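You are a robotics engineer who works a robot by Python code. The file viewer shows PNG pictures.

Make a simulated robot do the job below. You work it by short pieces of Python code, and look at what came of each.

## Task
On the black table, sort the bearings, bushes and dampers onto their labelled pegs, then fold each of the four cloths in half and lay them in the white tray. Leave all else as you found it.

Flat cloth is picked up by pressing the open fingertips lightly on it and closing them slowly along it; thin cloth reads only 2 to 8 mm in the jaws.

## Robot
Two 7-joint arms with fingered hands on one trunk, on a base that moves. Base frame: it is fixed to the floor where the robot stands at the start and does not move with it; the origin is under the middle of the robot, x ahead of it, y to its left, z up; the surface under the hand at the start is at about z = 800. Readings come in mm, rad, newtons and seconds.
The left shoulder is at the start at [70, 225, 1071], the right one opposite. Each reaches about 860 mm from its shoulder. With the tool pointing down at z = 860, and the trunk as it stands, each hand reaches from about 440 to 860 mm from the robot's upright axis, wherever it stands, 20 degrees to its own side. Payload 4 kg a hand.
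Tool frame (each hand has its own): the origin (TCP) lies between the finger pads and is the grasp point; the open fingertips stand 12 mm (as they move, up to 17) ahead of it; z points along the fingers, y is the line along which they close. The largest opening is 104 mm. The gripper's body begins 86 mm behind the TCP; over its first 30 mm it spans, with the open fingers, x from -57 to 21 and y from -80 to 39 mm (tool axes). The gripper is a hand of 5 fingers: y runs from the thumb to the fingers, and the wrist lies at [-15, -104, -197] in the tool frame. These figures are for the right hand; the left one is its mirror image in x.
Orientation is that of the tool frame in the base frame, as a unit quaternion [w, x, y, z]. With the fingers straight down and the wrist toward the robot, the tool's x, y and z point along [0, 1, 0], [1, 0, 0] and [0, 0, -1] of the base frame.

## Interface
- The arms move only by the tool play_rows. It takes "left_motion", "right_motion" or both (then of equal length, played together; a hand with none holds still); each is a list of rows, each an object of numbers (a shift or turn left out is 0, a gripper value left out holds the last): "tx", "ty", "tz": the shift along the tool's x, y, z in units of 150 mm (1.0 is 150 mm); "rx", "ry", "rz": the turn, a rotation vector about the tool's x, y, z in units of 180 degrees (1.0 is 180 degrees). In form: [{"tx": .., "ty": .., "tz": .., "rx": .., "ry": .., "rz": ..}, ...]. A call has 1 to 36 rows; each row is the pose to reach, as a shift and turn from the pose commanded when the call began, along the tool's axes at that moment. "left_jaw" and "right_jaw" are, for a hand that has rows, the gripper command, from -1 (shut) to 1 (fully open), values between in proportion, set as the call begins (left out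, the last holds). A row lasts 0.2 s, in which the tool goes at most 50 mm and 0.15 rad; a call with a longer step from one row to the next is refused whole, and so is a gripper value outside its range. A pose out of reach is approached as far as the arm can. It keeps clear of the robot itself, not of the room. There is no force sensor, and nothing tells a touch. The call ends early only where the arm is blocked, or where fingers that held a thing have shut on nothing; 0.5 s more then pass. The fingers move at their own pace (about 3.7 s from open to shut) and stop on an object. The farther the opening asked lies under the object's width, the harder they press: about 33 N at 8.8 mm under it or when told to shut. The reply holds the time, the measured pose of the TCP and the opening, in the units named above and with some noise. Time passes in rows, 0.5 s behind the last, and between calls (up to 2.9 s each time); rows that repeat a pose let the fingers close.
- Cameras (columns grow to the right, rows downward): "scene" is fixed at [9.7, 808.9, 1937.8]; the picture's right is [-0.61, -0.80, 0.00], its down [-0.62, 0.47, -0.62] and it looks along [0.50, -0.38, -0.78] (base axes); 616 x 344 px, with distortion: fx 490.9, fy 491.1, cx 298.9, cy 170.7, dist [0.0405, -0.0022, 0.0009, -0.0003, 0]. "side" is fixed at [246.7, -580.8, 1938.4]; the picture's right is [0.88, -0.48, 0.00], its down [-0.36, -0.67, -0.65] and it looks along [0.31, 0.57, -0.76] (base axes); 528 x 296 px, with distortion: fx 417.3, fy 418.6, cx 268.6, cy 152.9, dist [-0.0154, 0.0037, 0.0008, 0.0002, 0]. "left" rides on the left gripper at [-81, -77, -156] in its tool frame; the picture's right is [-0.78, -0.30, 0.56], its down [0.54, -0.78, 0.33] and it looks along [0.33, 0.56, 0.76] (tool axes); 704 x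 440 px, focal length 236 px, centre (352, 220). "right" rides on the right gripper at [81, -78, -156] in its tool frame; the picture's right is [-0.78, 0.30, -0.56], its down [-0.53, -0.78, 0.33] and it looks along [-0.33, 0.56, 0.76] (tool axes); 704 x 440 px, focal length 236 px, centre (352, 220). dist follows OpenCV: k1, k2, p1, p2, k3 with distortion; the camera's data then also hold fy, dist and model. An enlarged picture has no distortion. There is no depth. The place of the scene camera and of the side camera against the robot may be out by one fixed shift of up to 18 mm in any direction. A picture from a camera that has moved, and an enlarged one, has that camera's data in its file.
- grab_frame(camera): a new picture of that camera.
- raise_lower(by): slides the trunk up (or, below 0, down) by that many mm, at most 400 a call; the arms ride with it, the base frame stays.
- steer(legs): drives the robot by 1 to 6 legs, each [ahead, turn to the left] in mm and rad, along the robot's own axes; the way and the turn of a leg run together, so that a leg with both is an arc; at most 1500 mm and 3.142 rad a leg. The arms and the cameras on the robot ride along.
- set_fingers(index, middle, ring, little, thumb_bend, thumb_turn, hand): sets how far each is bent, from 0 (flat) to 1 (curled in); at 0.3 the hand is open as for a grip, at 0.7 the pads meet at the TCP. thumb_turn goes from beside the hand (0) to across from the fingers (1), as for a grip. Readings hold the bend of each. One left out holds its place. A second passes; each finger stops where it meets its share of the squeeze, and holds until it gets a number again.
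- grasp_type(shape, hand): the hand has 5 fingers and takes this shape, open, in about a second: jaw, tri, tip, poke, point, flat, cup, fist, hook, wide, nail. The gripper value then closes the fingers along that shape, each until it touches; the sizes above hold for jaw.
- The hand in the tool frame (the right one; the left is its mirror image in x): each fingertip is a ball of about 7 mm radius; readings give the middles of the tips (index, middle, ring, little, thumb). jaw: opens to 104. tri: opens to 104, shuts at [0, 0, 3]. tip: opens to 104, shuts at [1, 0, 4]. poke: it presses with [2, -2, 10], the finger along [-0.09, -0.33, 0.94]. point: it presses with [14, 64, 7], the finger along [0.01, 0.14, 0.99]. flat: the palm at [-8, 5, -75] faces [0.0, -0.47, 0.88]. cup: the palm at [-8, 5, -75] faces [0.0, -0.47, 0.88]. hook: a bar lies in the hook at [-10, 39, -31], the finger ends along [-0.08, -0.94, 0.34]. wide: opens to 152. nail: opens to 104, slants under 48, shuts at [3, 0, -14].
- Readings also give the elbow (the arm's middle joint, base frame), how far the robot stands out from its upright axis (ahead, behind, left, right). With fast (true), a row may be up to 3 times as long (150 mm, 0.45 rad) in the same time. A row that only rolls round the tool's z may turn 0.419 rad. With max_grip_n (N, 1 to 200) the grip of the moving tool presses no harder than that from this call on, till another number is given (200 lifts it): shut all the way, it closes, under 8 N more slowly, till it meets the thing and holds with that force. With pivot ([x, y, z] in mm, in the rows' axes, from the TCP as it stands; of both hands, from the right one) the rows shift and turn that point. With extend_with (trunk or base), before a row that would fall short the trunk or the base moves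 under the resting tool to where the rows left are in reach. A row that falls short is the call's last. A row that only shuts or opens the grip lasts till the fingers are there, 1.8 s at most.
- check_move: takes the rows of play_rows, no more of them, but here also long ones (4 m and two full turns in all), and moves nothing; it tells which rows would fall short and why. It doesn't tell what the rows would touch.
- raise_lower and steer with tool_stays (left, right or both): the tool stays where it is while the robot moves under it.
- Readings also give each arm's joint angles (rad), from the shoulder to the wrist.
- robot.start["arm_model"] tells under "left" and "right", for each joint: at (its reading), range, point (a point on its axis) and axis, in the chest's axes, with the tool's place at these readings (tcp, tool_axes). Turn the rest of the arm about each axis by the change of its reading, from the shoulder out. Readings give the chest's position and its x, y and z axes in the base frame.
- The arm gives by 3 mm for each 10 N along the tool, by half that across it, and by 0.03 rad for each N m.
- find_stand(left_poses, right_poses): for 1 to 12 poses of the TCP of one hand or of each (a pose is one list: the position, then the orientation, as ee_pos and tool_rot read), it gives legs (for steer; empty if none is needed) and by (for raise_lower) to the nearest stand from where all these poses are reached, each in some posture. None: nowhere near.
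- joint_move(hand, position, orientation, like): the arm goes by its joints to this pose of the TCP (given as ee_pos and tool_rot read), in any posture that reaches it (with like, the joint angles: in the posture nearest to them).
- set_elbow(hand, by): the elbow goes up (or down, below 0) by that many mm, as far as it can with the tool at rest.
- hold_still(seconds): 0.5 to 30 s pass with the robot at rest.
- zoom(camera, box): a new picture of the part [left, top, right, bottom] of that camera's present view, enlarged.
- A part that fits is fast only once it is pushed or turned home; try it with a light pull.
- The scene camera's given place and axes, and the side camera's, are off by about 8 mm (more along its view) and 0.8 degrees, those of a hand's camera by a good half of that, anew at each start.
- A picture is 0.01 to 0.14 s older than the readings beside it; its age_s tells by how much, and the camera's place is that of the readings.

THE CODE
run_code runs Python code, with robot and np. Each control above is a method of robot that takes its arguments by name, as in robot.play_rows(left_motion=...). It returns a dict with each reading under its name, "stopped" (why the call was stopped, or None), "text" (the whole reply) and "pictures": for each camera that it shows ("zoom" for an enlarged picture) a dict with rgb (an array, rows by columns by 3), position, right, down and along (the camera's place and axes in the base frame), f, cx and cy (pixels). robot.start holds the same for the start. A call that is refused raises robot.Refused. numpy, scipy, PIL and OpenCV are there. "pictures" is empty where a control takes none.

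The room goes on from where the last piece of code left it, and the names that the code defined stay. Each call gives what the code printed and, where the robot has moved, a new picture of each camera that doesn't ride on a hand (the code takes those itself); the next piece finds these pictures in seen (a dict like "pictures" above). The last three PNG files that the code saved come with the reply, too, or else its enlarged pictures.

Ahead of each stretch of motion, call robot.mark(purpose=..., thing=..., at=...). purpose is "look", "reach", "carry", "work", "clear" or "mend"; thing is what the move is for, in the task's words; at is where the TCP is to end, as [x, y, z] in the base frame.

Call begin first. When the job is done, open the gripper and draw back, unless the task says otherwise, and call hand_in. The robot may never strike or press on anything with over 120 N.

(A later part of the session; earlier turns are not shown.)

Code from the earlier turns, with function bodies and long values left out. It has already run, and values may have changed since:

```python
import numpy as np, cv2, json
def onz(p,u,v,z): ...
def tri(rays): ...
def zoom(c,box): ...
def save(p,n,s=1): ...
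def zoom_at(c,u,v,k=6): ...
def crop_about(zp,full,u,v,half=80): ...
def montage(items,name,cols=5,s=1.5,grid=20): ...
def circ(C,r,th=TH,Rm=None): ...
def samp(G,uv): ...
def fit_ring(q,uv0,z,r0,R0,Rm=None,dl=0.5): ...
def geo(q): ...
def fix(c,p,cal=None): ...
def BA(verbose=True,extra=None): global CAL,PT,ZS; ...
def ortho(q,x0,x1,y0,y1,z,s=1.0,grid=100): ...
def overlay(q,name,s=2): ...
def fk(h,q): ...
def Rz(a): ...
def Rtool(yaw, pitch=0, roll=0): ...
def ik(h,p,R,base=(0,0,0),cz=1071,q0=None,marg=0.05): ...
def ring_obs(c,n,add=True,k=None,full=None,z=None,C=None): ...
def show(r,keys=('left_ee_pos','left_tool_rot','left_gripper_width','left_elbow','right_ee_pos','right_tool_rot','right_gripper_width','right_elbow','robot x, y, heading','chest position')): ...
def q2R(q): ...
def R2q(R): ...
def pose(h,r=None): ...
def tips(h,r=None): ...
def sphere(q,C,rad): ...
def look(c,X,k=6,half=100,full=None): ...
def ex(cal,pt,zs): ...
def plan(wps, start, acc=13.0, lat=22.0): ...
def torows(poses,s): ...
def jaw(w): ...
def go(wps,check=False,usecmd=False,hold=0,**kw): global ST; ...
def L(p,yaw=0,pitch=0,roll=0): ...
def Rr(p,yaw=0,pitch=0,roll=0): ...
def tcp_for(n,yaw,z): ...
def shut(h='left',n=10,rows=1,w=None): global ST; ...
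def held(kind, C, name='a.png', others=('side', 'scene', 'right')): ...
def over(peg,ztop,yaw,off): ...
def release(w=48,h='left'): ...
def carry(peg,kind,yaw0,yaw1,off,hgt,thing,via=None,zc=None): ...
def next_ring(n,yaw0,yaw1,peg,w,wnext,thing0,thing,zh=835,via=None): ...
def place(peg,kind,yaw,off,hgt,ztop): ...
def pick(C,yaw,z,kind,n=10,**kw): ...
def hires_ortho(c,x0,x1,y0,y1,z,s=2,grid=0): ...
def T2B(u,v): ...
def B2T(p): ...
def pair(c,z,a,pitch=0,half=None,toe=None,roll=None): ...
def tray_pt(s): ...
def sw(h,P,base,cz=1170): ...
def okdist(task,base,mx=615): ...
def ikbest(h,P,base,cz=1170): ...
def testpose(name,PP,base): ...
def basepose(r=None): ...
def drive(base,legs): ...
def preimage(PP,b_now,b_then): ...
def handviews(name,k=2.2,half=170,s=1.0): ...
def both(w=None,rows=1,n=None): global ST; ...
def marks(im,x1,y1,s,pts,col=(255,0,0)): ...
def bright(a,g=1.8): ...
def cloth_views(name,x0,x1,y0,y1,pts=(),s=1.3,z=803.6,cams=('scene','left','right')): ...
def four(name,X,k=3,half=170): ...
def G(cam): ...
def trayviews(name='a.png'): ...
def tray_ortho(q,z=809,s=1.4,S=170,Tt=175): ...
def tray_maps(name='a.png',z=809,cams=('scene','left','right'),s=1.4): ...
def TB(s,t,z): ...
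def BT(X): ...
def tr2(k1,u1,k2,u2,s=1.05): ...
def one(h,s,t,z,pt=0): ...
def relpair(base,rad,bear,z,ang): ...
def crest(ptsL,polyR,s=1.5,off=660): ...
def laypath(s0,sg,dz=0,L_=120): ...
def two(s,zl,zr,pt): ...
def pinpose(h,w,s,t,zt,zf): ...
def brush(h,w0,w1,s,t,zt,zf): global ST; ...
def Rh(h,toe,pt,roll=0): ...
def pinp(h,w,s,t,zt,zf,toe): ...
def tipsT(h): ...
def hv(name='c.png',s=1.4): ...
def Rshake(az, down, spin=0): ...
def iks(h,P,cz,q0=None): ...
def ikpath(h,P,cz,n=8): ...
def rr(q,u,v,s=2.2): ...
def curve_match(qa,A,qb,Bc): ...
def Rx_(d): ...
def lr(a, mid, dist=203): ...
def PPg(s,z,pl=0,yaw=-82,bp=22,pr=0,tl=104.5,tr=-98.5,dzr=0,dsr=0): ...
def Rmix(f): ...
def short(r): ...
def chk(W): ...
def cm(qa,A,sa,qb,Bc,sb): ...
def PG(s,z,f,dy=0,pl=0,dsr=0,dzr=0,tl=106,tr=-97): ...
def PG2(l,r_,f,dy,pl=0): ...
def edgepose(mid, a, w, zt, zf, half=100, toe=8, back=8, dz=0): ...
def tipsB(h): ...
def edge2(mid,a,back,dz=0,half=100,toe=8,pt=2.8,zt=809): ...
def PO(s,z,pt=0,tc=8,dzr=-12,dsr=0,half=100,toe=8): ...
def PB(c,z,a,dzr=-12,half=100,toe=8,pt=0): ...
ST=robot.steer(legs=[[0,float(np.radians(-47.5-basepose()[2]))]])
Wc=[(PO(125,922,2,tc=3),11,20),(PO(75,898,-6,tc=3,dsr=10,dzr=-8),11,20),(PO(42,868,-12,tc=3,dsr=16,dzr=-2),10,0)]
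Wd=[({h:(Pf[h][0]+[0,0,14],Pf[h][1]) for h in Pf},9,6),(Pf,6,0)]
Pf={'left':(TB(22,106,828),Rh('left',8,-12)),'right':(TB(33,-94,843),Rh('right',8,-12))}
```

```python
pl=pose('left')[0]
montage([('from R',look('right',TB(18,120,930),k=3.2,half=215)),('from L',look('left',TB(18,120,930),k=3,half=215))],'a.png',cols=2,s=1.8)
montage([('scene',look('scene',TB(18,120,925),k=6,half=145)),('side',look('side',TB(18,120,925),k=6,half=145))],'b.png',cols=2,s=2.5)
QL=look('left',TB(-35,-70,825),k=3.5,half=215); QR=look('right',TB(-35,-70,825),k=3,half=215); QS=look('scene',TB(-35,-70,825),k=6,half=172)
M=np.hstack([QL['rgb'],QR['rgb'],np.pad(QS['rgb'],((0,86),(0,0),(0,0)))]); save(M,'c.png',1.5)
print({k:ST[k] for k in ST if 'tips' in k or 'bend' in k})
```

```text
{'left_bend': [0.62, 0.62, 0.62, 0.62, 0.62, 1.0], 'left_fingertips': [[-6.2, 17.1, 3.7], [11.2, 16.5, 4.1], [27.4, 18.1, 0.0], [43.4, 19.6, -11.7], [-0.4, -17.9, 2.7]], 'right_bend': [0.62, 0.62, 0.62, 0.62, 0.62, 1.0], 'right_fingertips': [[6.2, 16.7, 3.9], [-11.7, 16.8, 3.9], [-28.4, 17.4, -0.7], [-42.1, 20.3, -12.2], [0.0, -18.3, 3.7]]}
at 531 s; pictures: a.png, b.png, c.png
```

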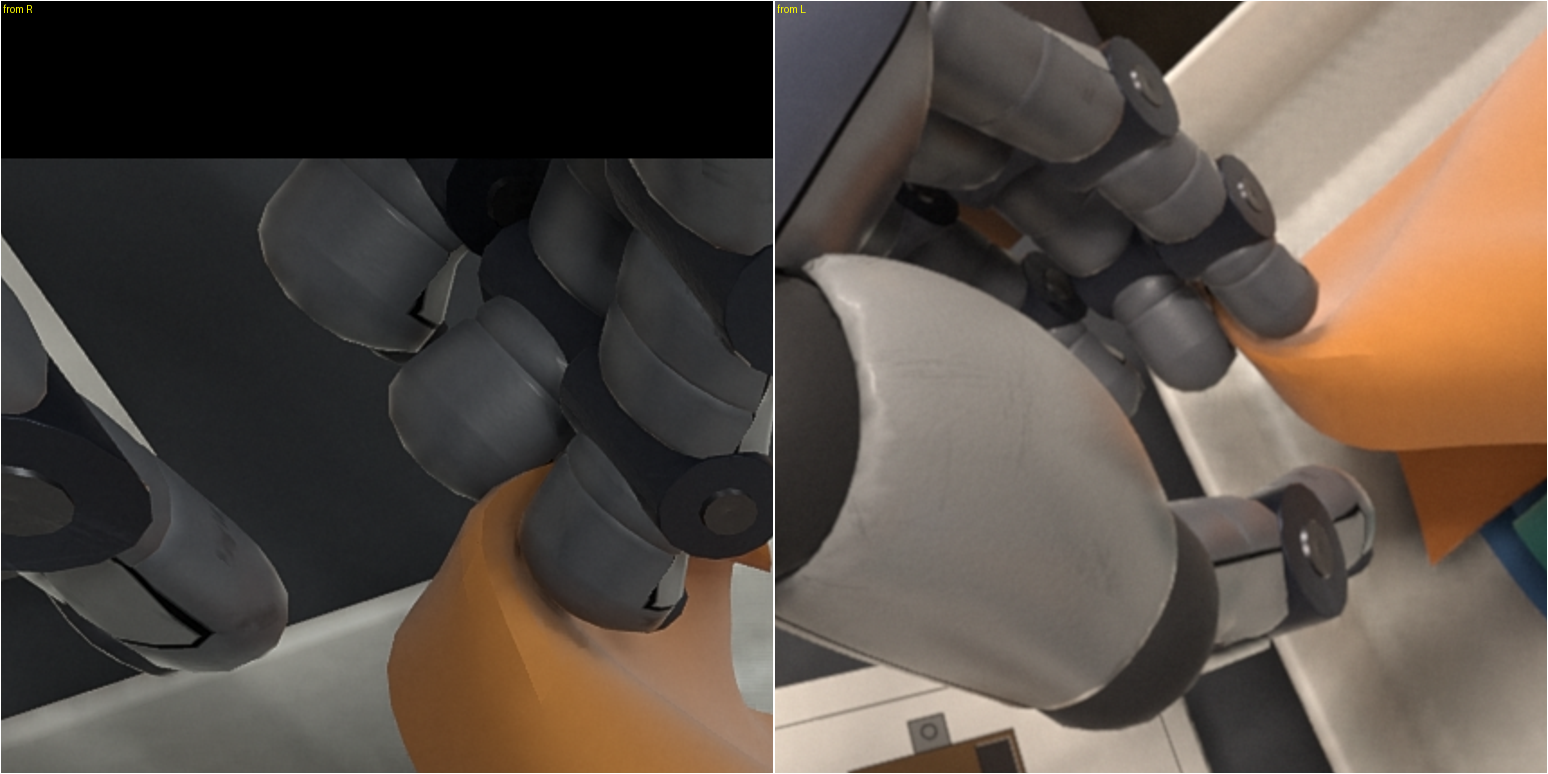

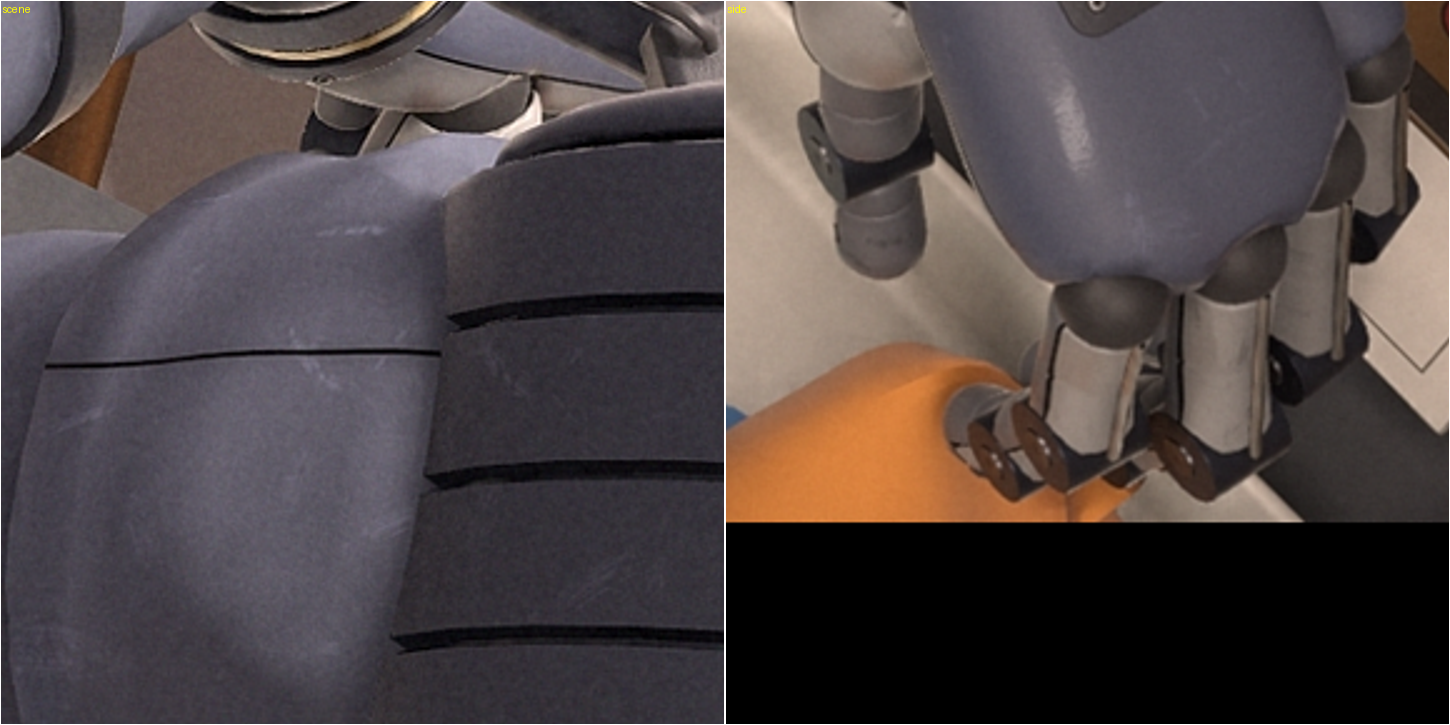

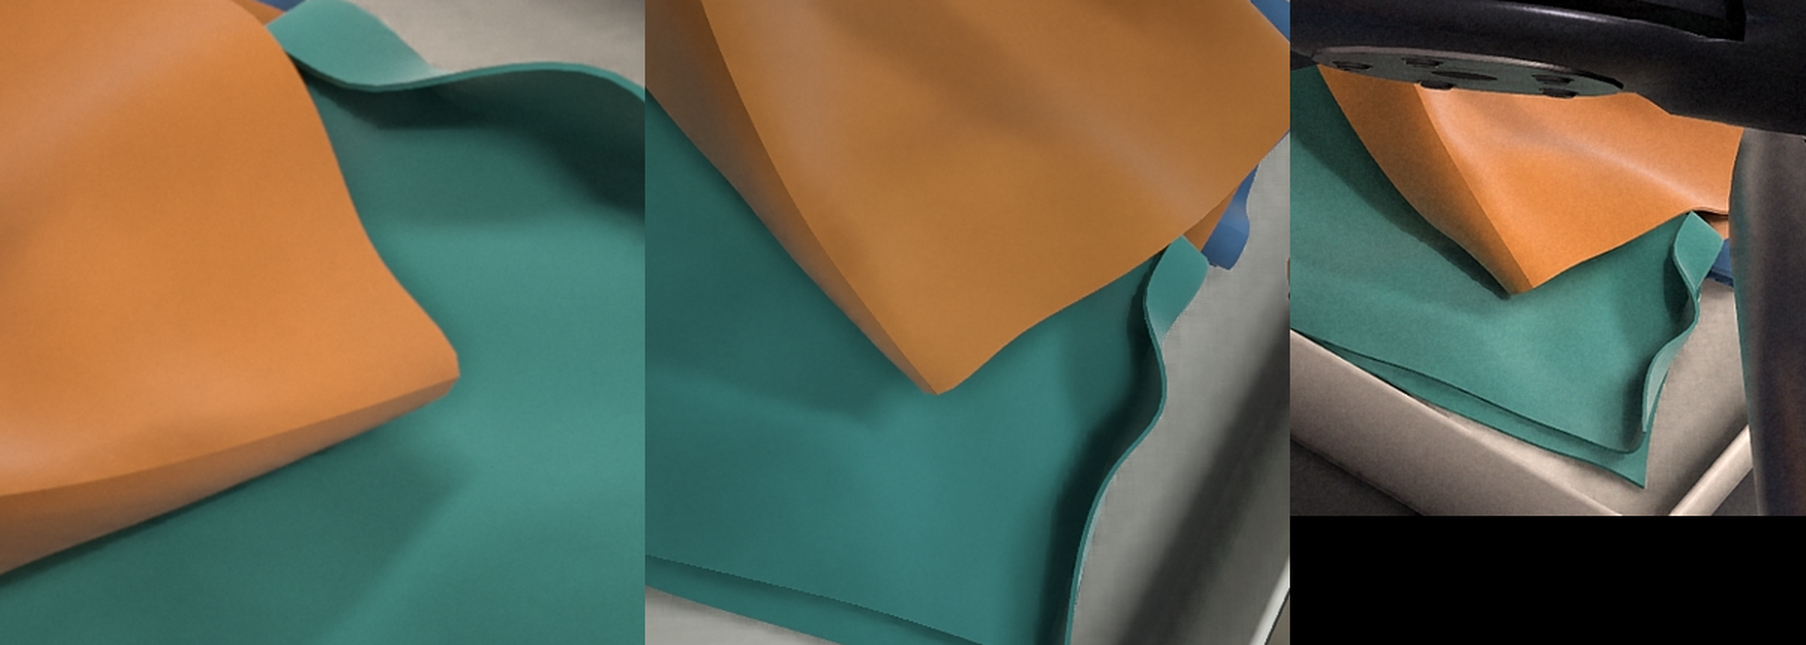

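```python
X,e=tri([rr(QL,458,377,1.5),rr(QR,942-645,392,1.5),rr(QS,1532-1290,288,1.5)]); print('crease end',BT(X).round(1),np.round(e,1))
X,e=tri([rr(QL,458,377,1.5),rr(QR,942-645,392,1.5)]); print(BT(X).round(1),np.round(e,1))
creaseR=[(942-645,392),(900-645,340),(850-645,275),(800-645,195),(750-645,100),(708-645,0)]
print('crease'); cm(QS,[(1505-1290,255),(1480-1290,215),(1450-1290,160),(1420-1290,95)],1.5,QR,creaseR,1.5)
edgeR=[(935-645,394),(850-645,305),(750-645,205),(650-645,95)]
print('edge'); cm(QS,[(1512-1290,293),(1450-1290,243),(1390-1290,185),(1340-1290,110)],1.5,QR,edgeR,1.5)
print(BT(QS['position']),BT(QL['position']),BT(QR['position']))
```

```text
crease end [-53.2 -71.3 858. ] [ 5.3  5.5 10.6]
[-56.1 -65.6 860.2] [0.7 0.7]
crease
(215, 255) [([297.0, 392.0], [-56.0, -66.0, 873.0], np.float64(3.1))]
(190, 215) [([283.0, 374.0], [-58.0, -57.0, 887.0], np.float64(0.0))]
(160, 160) [([224.0, 300.0], [-56.0, -41.0, 900.0], np.float64(0.1))]
(130, 95) [([155.0, 195.0], [-52.0, -23.0, 915.0], np.float64(0.0))]
edge
(222, 293) [([290.0, 394.0], [-54.0, -71.0, 857.0], np.float64(5.6))]
(160, 243) [([243.0, 345.0], [-55.0, -51.0, 868.0], np.float64(0.0))]
(100, 185) [([136.0, 236.0], [-50.0, -24.0, 874.0], np.float64(0.1))]
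(50, 110) [([22.0, 114.0], [-48.0, 1.0, 890.0], np.float64(0.0))]
[-1236.61098704  -334.56444334  1937.8       ] [ -88.33111366   33.9024241  1090.9       ] [ -87.75097655  -26.08785379 1091.1       ]
at 531 s; pictures: none, as the robot has not moved
```

```python
robot.mark(purpose='mend',thing='orange cloth',at=TB(22,110,850).round().tolist())
r=go([({'left':(TB(22,108,880),Rh('left',8,-6))},10,10),({'left':(TB(18,112,846),Rh('left',8,-10))},7,0)],usecmd=True)
tray_maps('a.png',z=816,s=1.5,cams=('scene','left','right'))
hv()
```

```text
left 12 rows t 534.0 at [ 676.  -344.6  846.1] err [ 0.6 -0.1  0.1] rot [-0.11 -0.12  0.12] w 19.8 elbow [607.0, 19.0, 1117.0]
at 534 s; pictures: scene, side, a.png, c.png
```

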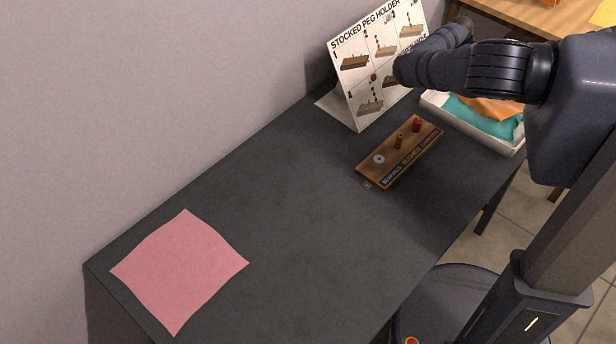

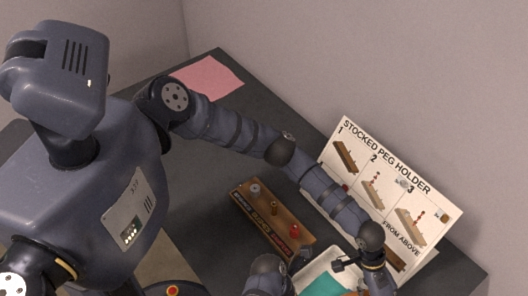

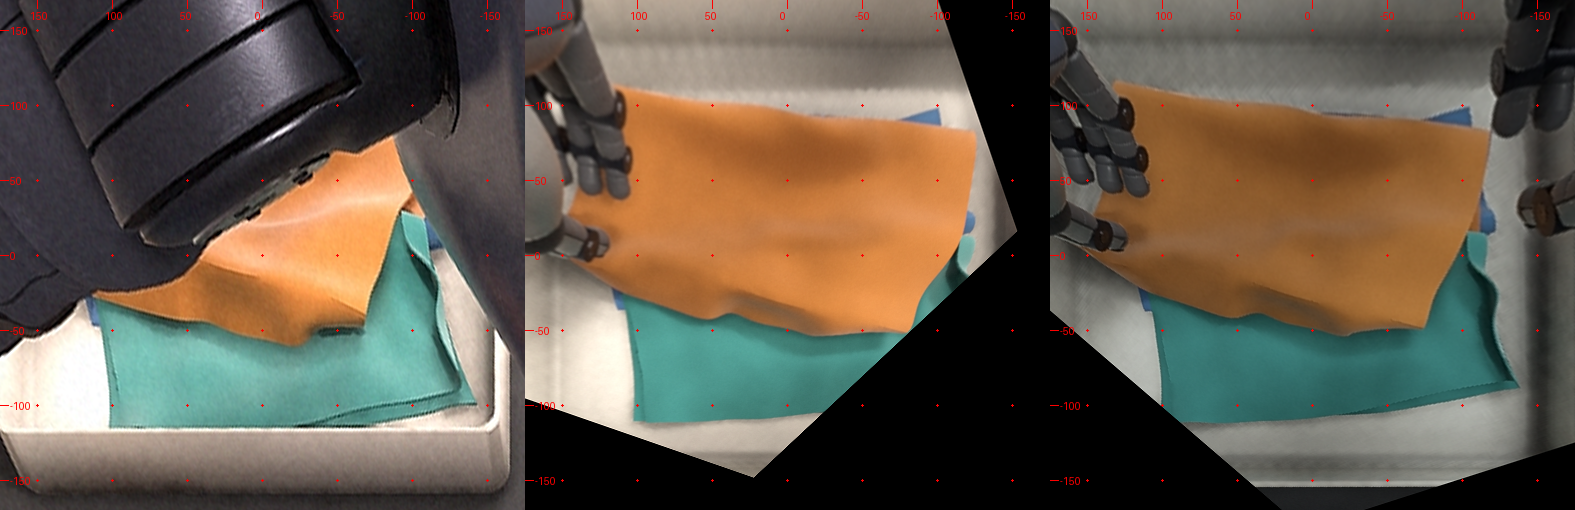

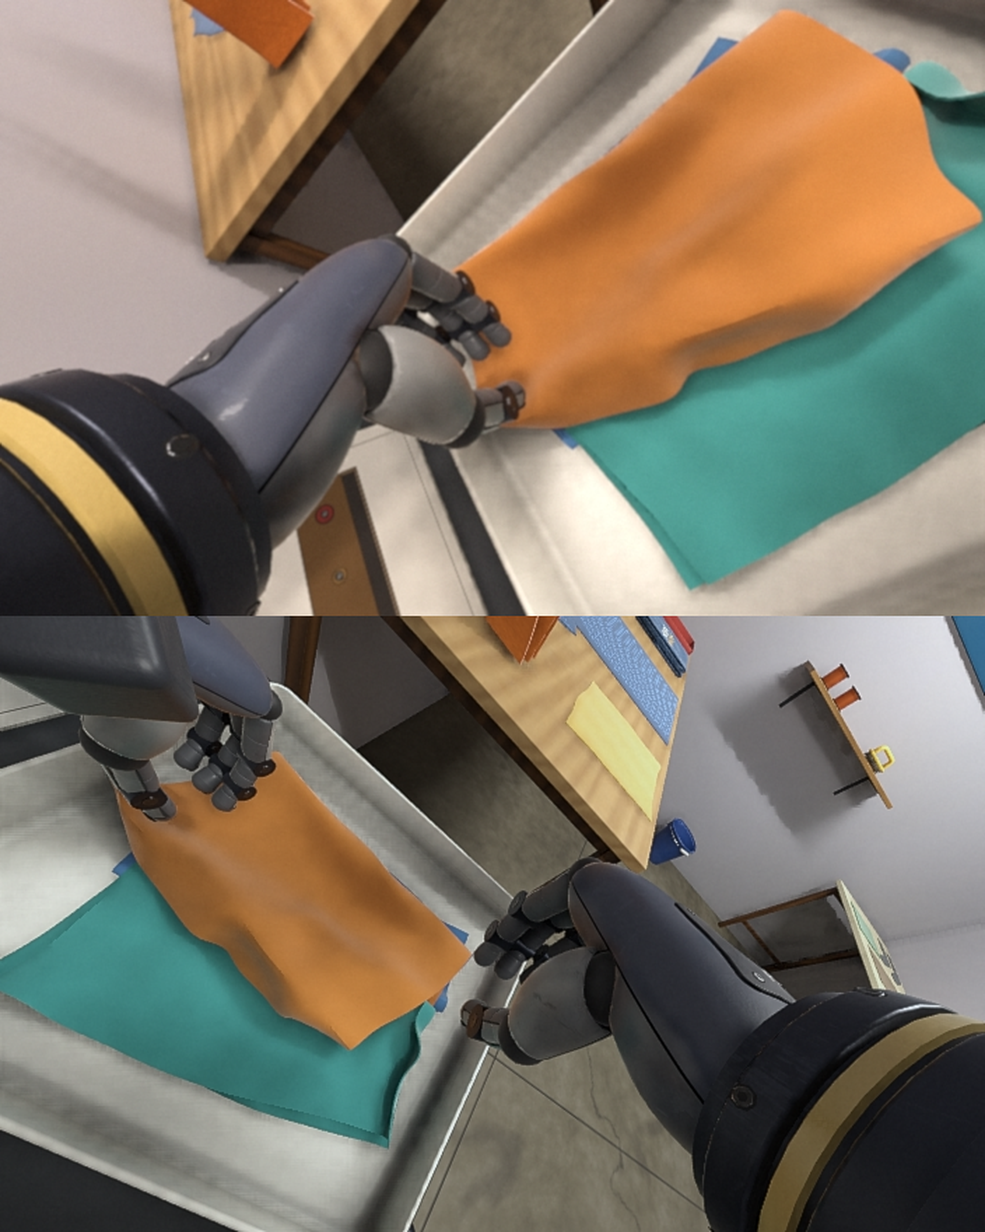

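```python
robot.mark(purpose='mend',thing='orange cloth',at=TB(-42,-58,870).round().tolist())
W=[({'left':(TB(16,116,880),Rh('left',8,-8)),'right':(TB(-8,-90,925),Rh('right',4,0))},12,15),({'left':(TB(0,150,950),Rh('left',18,0)),'right':(TB(-40,-60,878),Rh('right',-12,0))},16,0)]
print(chk(W)); r=go(W,usecmd=True,right_jaw=jaw(30))
QR1=QR
QL=look('left',TB(-40,-55,825),k=4.5,half=215); QR=look('right',TB(-40,-55,825),k=2.6,half=215); QS=look('scene',TB(-40,-55,825),k=6,half=172)
save(np.hstack([QL['rgb'],QR['rgb']]),'b.png',2); save(QS,'c.png',2.5)
tray_maps('a.png',z=818,s=1.5,cams=('scene','left','right'))
```

```text
(9, 'every row is in reach')
left 9 rows t 536.2 at [ 710.1 -320.3  950.4] err [ 0.6 -0.4  0.4] rot [ 0.   -0.    0.15] w 19.8 elbow [640.0, 76.0, 1152.0]
right 9 rows t 536.2 at [ 496.1 -318.4  878.1] err [0.3 0.1 0.1] rot [-0.23 -0.11 -0.12] w 29.4 elbow [257.0, -398.0, 1178.0]
at 536 s; pictures: scene, side, b.png, c.png, a.png
```

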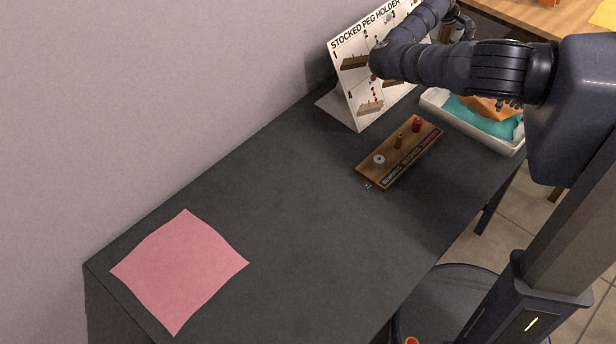

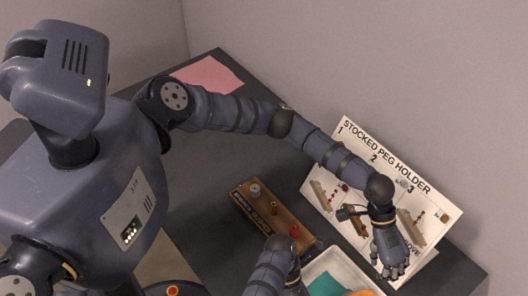

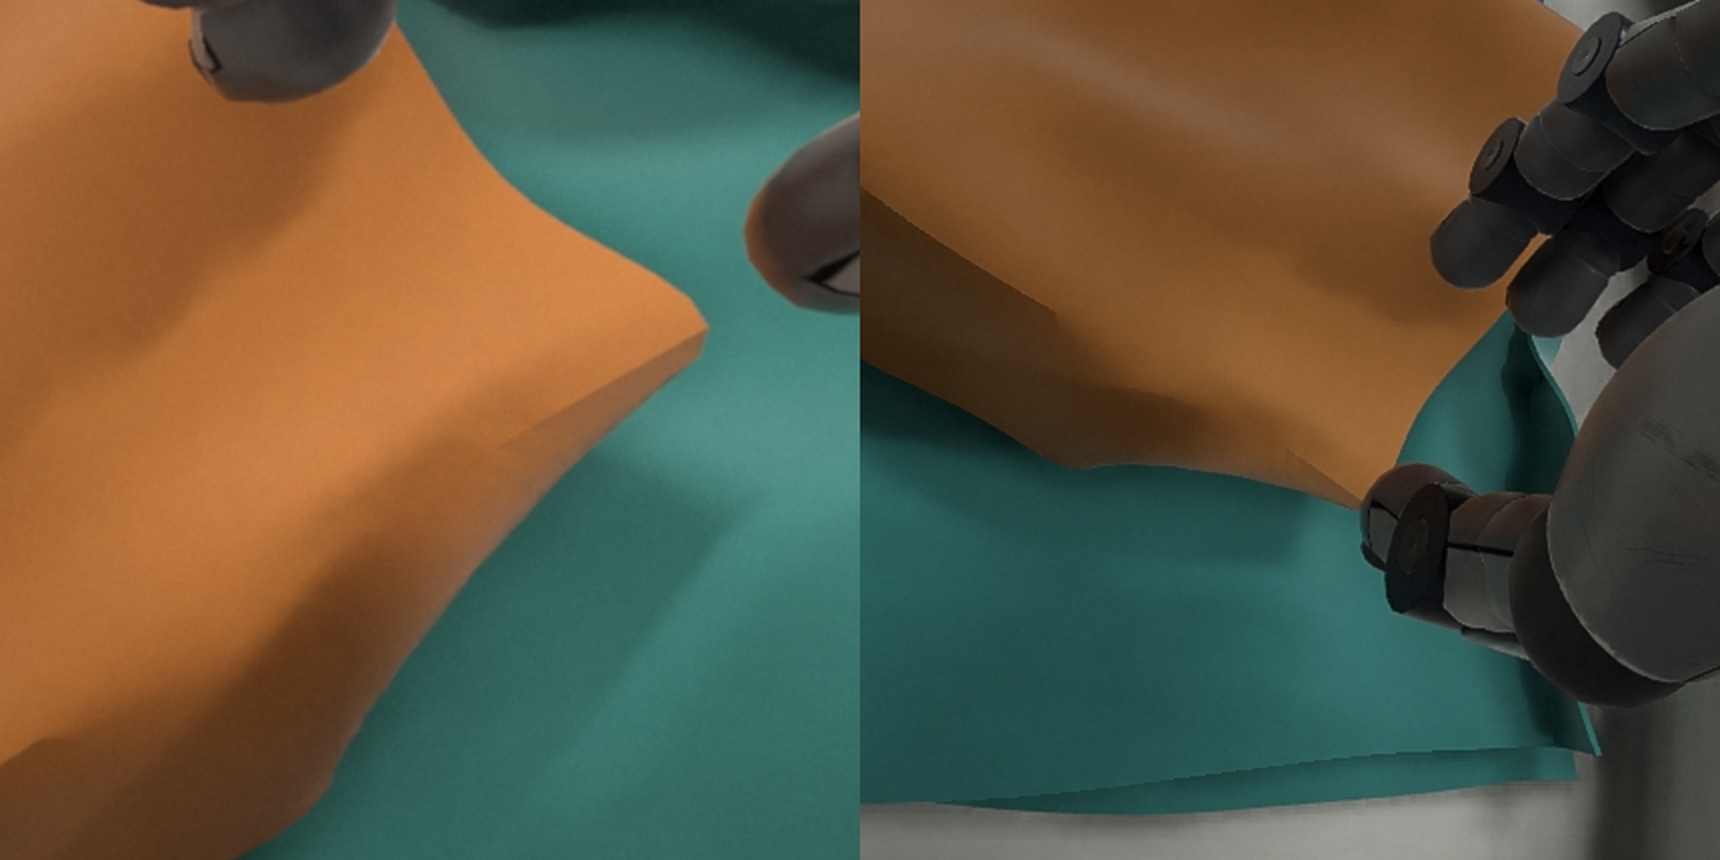

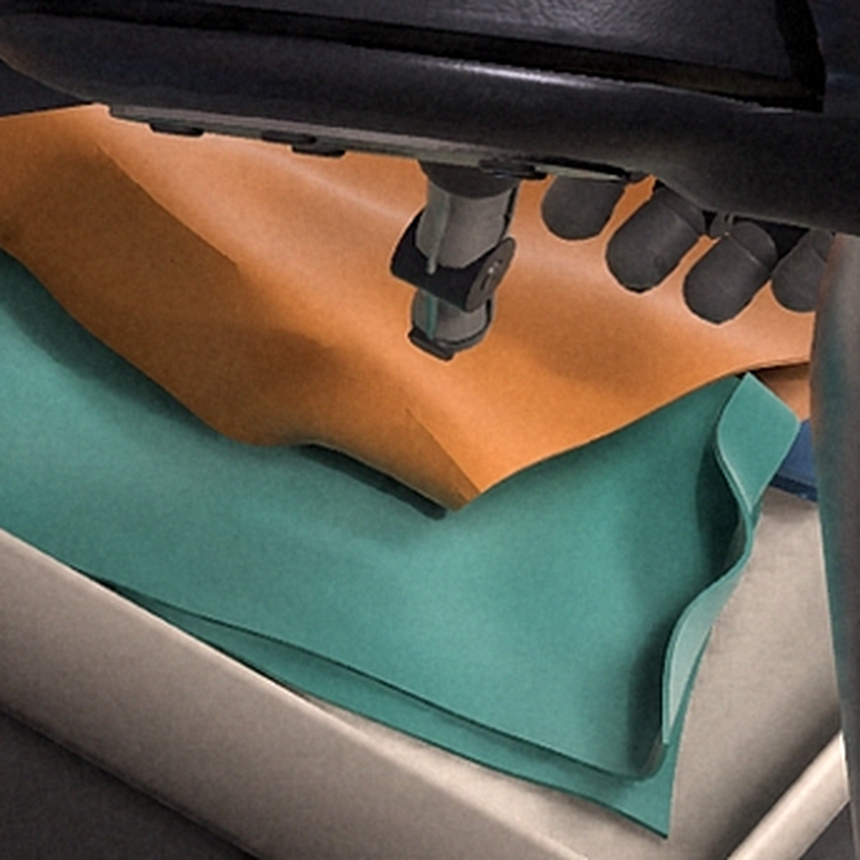

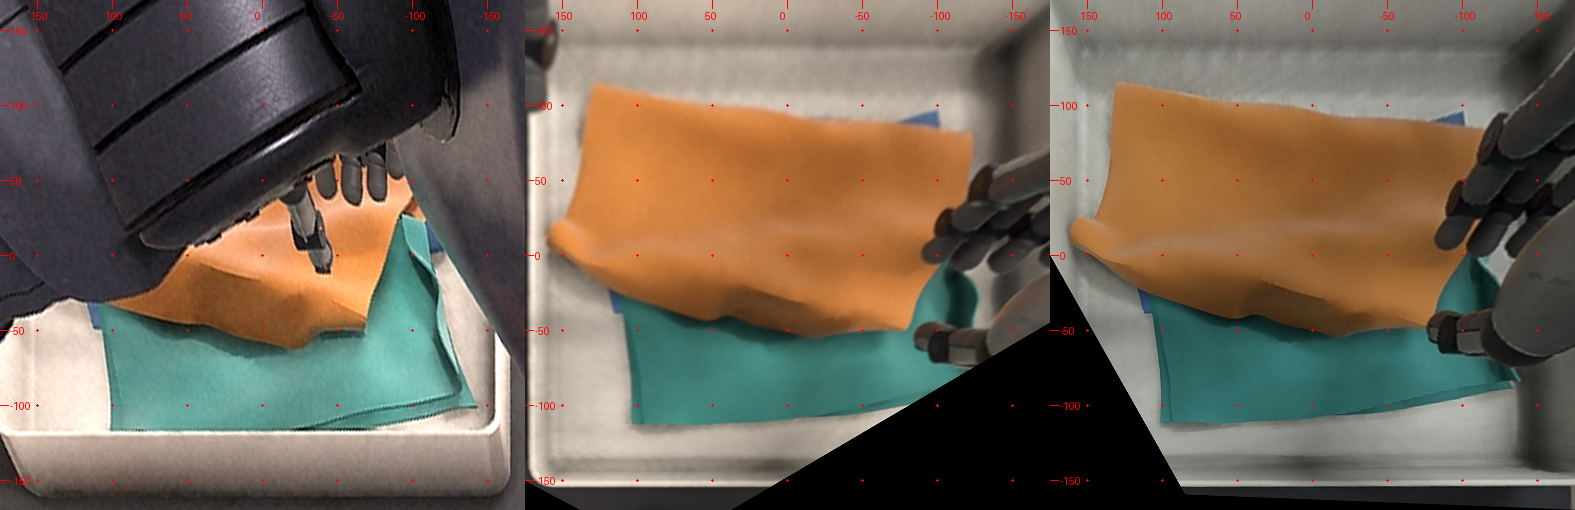

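```python
Rp=Rh('right',-10,4)
robot.mark(purpose='mend',thing='orange cloth',at=TB(-43,-56,824).round().tolist())
r=go([({'right':(TB(-42,-56,840),Rp)},10,5),({'right':(TB(-42,-56,823.5),Rp)},5,0)],usecmd=True,right_jaw=jaw(26))
print(tipsT('right'))
a1=look('left',TB(-42,-56,825),k=4.5,half=215)
shut('right',n=20,rows=1)
a2=look('left',TB(-42,-56,825),k=4.5,half=215)
montage([('before',a1),('shut',a2)],'a.png',cols=2,s=1.7)
save(look('right',TB(-42,-50,825),k=2.6,half=215),'b.png',2)
```

```text
right 8 rows t 538.3 at [ 499.5 -315.1  823.4] err [ 0.2  0.7 -0.1] rot [0.04 0.25 0.05] w 26.0 elbow [237.0, -359.0, 1115.0]
[[ -21.6  -53.7  821. ]
 [ -24.5  -70.3  820.8]
 [ -26.6  -87.1  824. ]
 [ -28.2 -102.2  836.1]
 [ -63.3  -52.3  819. ]]
t 540.2 None w 0.0 [499.7, -315.1, 823.7] [[5.1, 3.0, 3.8], [-11.8, 0.3, 4.9], [-28.3, -0.1, 0.7], [-41.4, 1.3, -11.7], [0.7, -8.6, 3.8]]
at 540 s; pictures: scene, side, a.png, b.png
```

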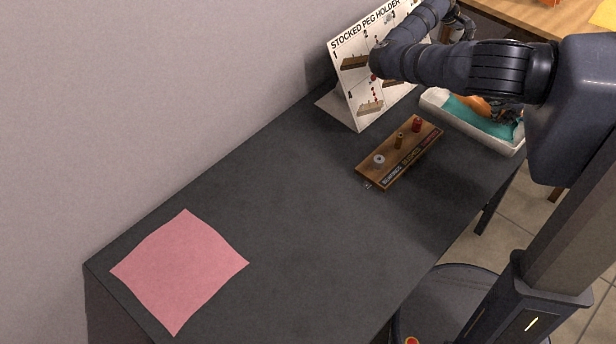

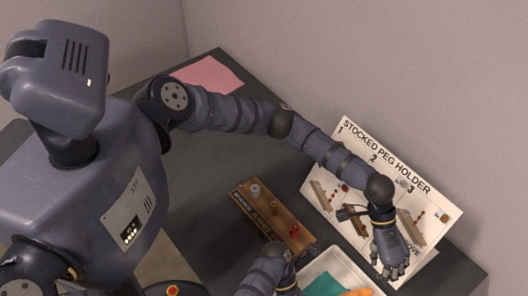

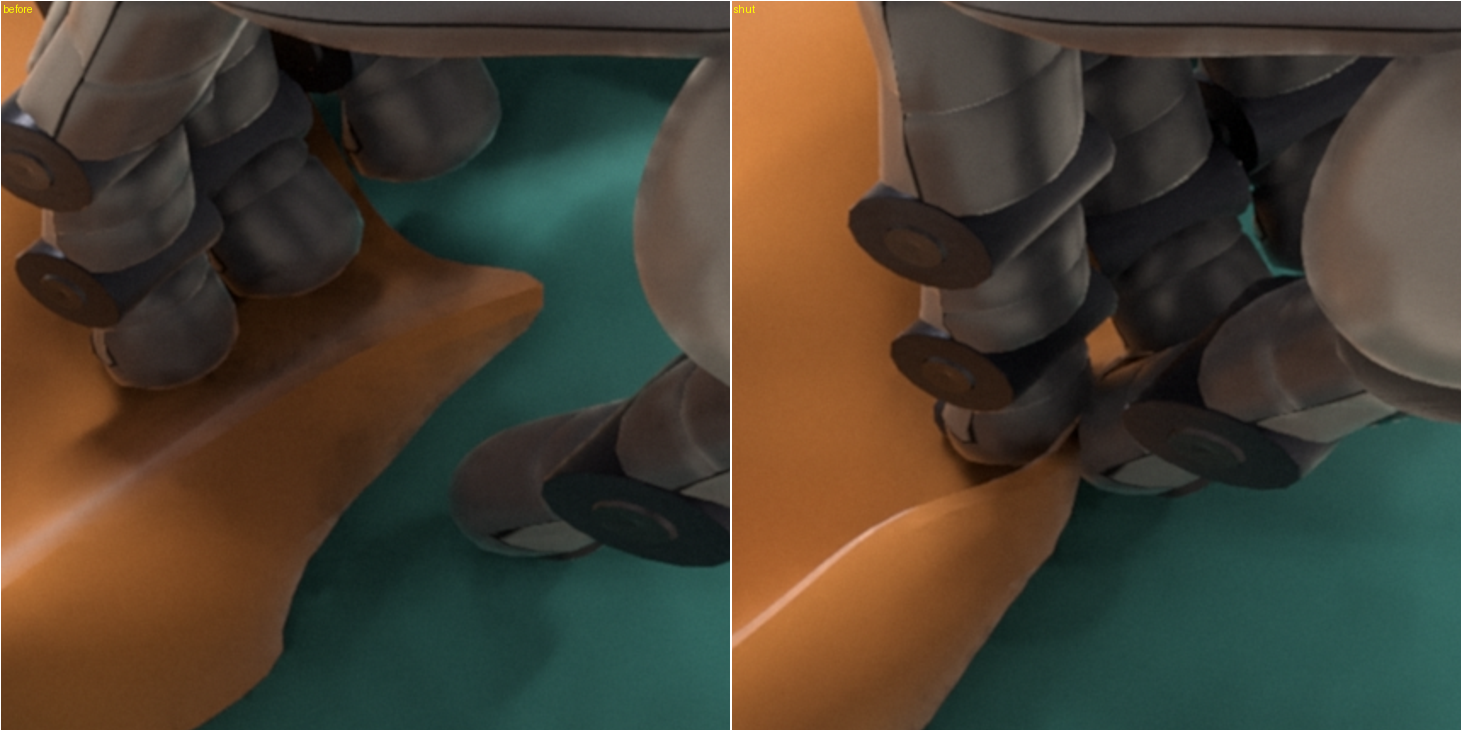

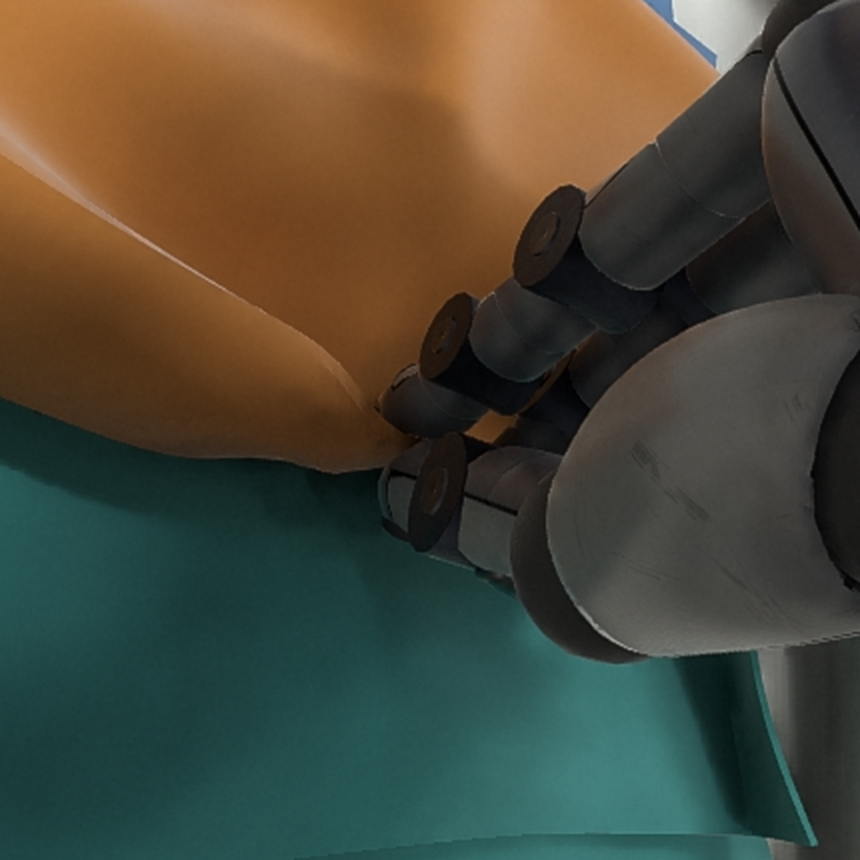

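```python
robot.mark(purpose='mend',thing='orange cloth',at=TB(-32,-62,856).round().tolist())
r=go([({'right':(TB(-32,-62,856),Rp)},6,0)],usecmd=True)
save(look('left',TB(-35,-60,840),k=3.5,half=215),'a.png',2); save(look('scene',TB(-35,-60,840),k=6,half=172),'b.png',2.5)
hv()
```

```text
right 6 rows t 541.9 at [ 495.4 -326.8  855.9] err [ 0.2 -0.1 -0.1] rot [0.15 0.14 0.06] w 0.0 elbow [220.0, -372.0, 1107.0]
at 542 s; pictures: scene, side, a.png, b.png, c.png
```

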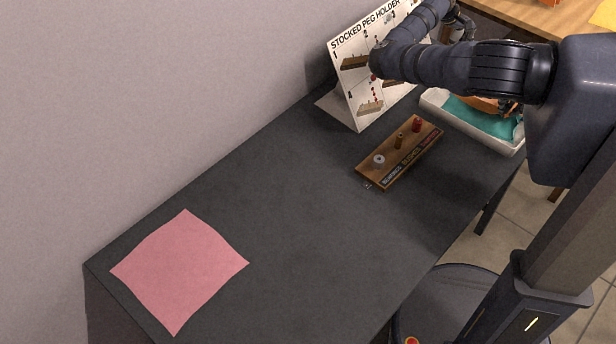

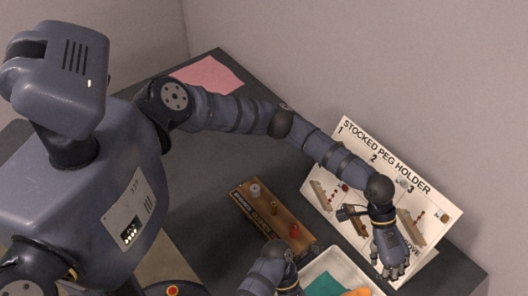

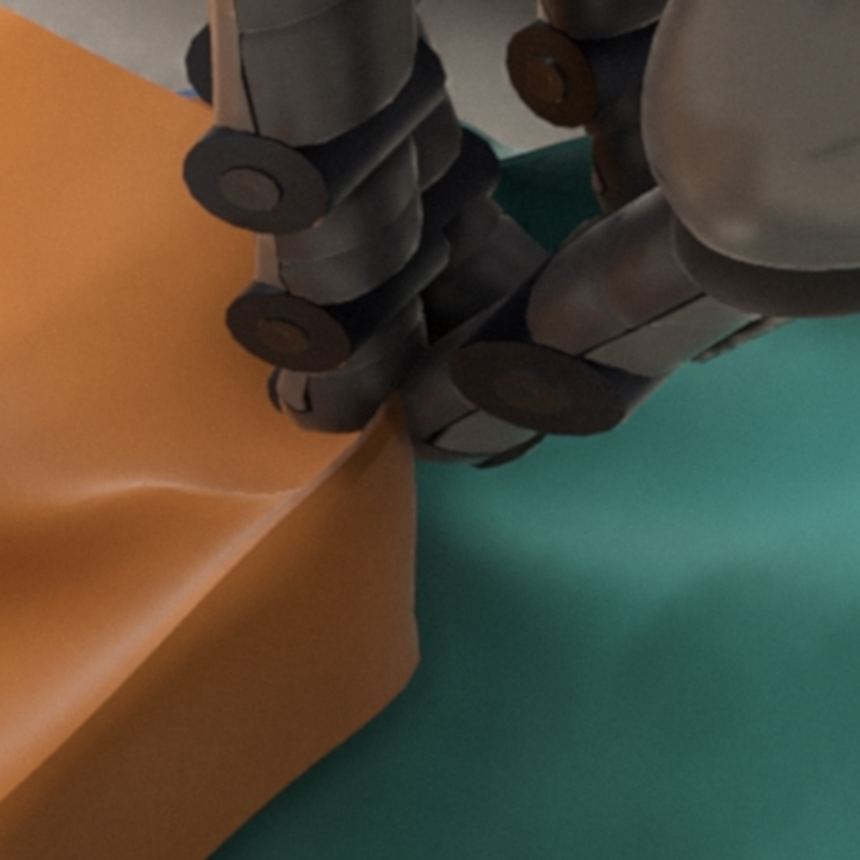

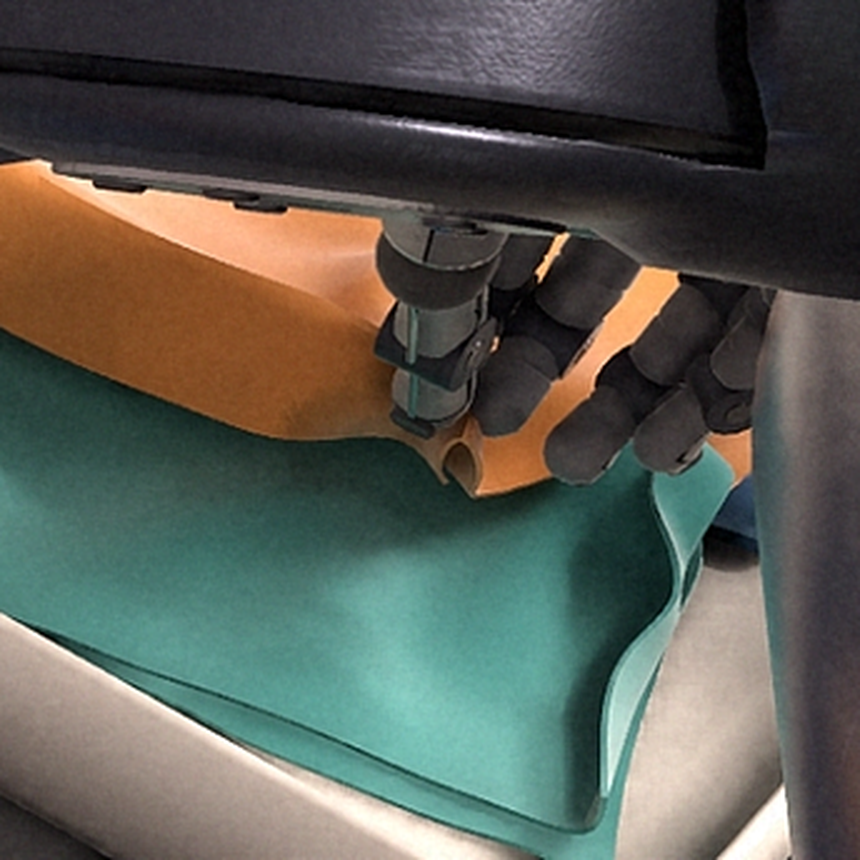

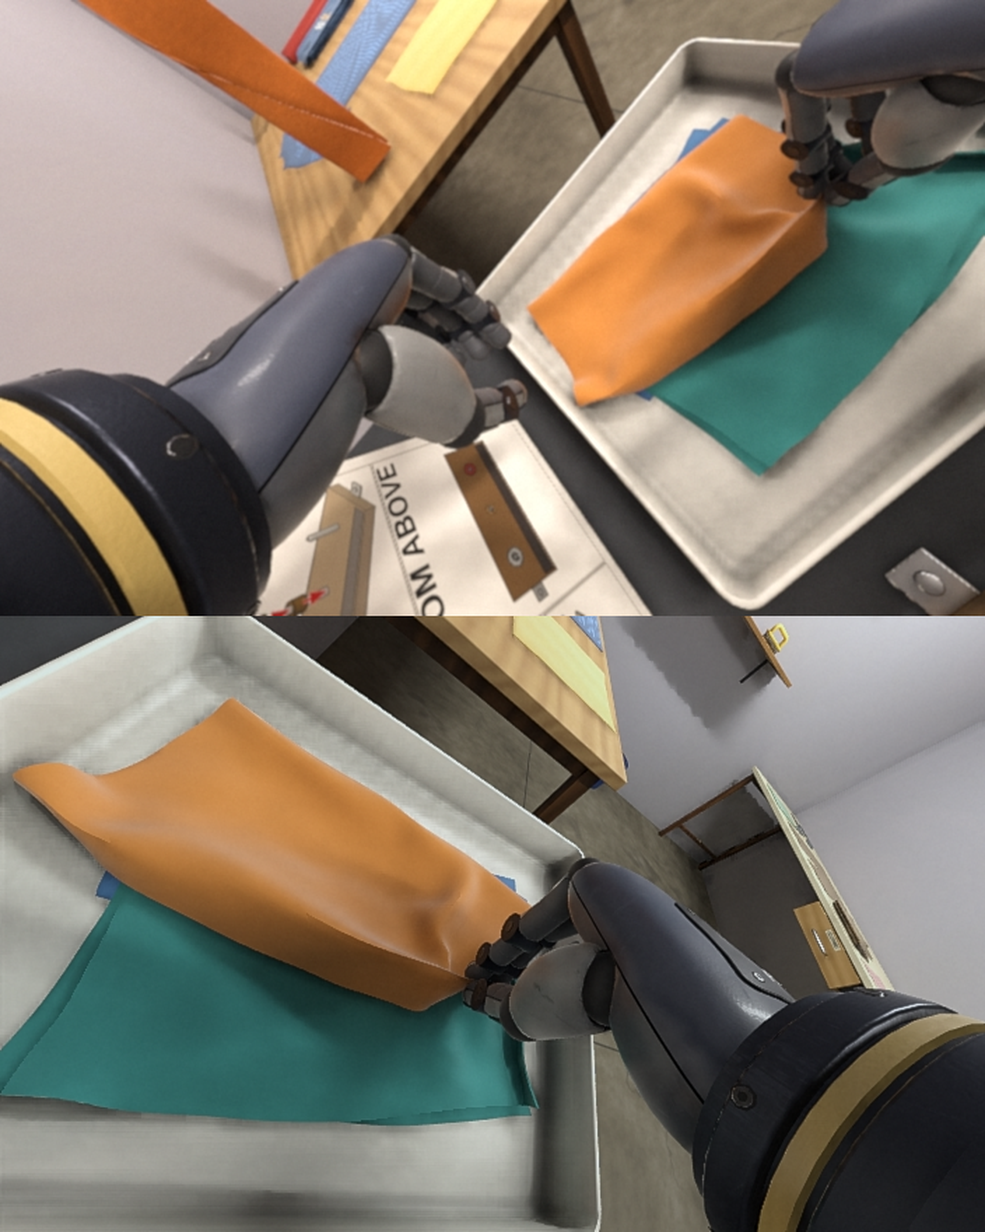

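```python
import inspect
tray_maps('a.png',z=815)
hv('c.png')
ims=[zoom('scene',[405,45,575,165])['rgb']]
save(ims[0],'b.png')
print(tipsT('right'),tipsT('left'),ST['right_gripper_width'])
```

```text
[[ -26.   -55.4  852.2]
 [ -31.8  -69.7  849.9]
 [ -36.8  -89.7  854.9]
 [ -38.5 -102.8  867.3]
 [ -39.6  -59.   852. ]] [[ 14.8 139.2 946.4]
 [ 19.6 156.  946. ]
 [ 26.1 170.9 950. ]
 [ 32.4 185.7 961.7]
 [-16.7 155.5 947.4]] 0.0
at 542 s; pictures: a.png, c.png, b.png
```

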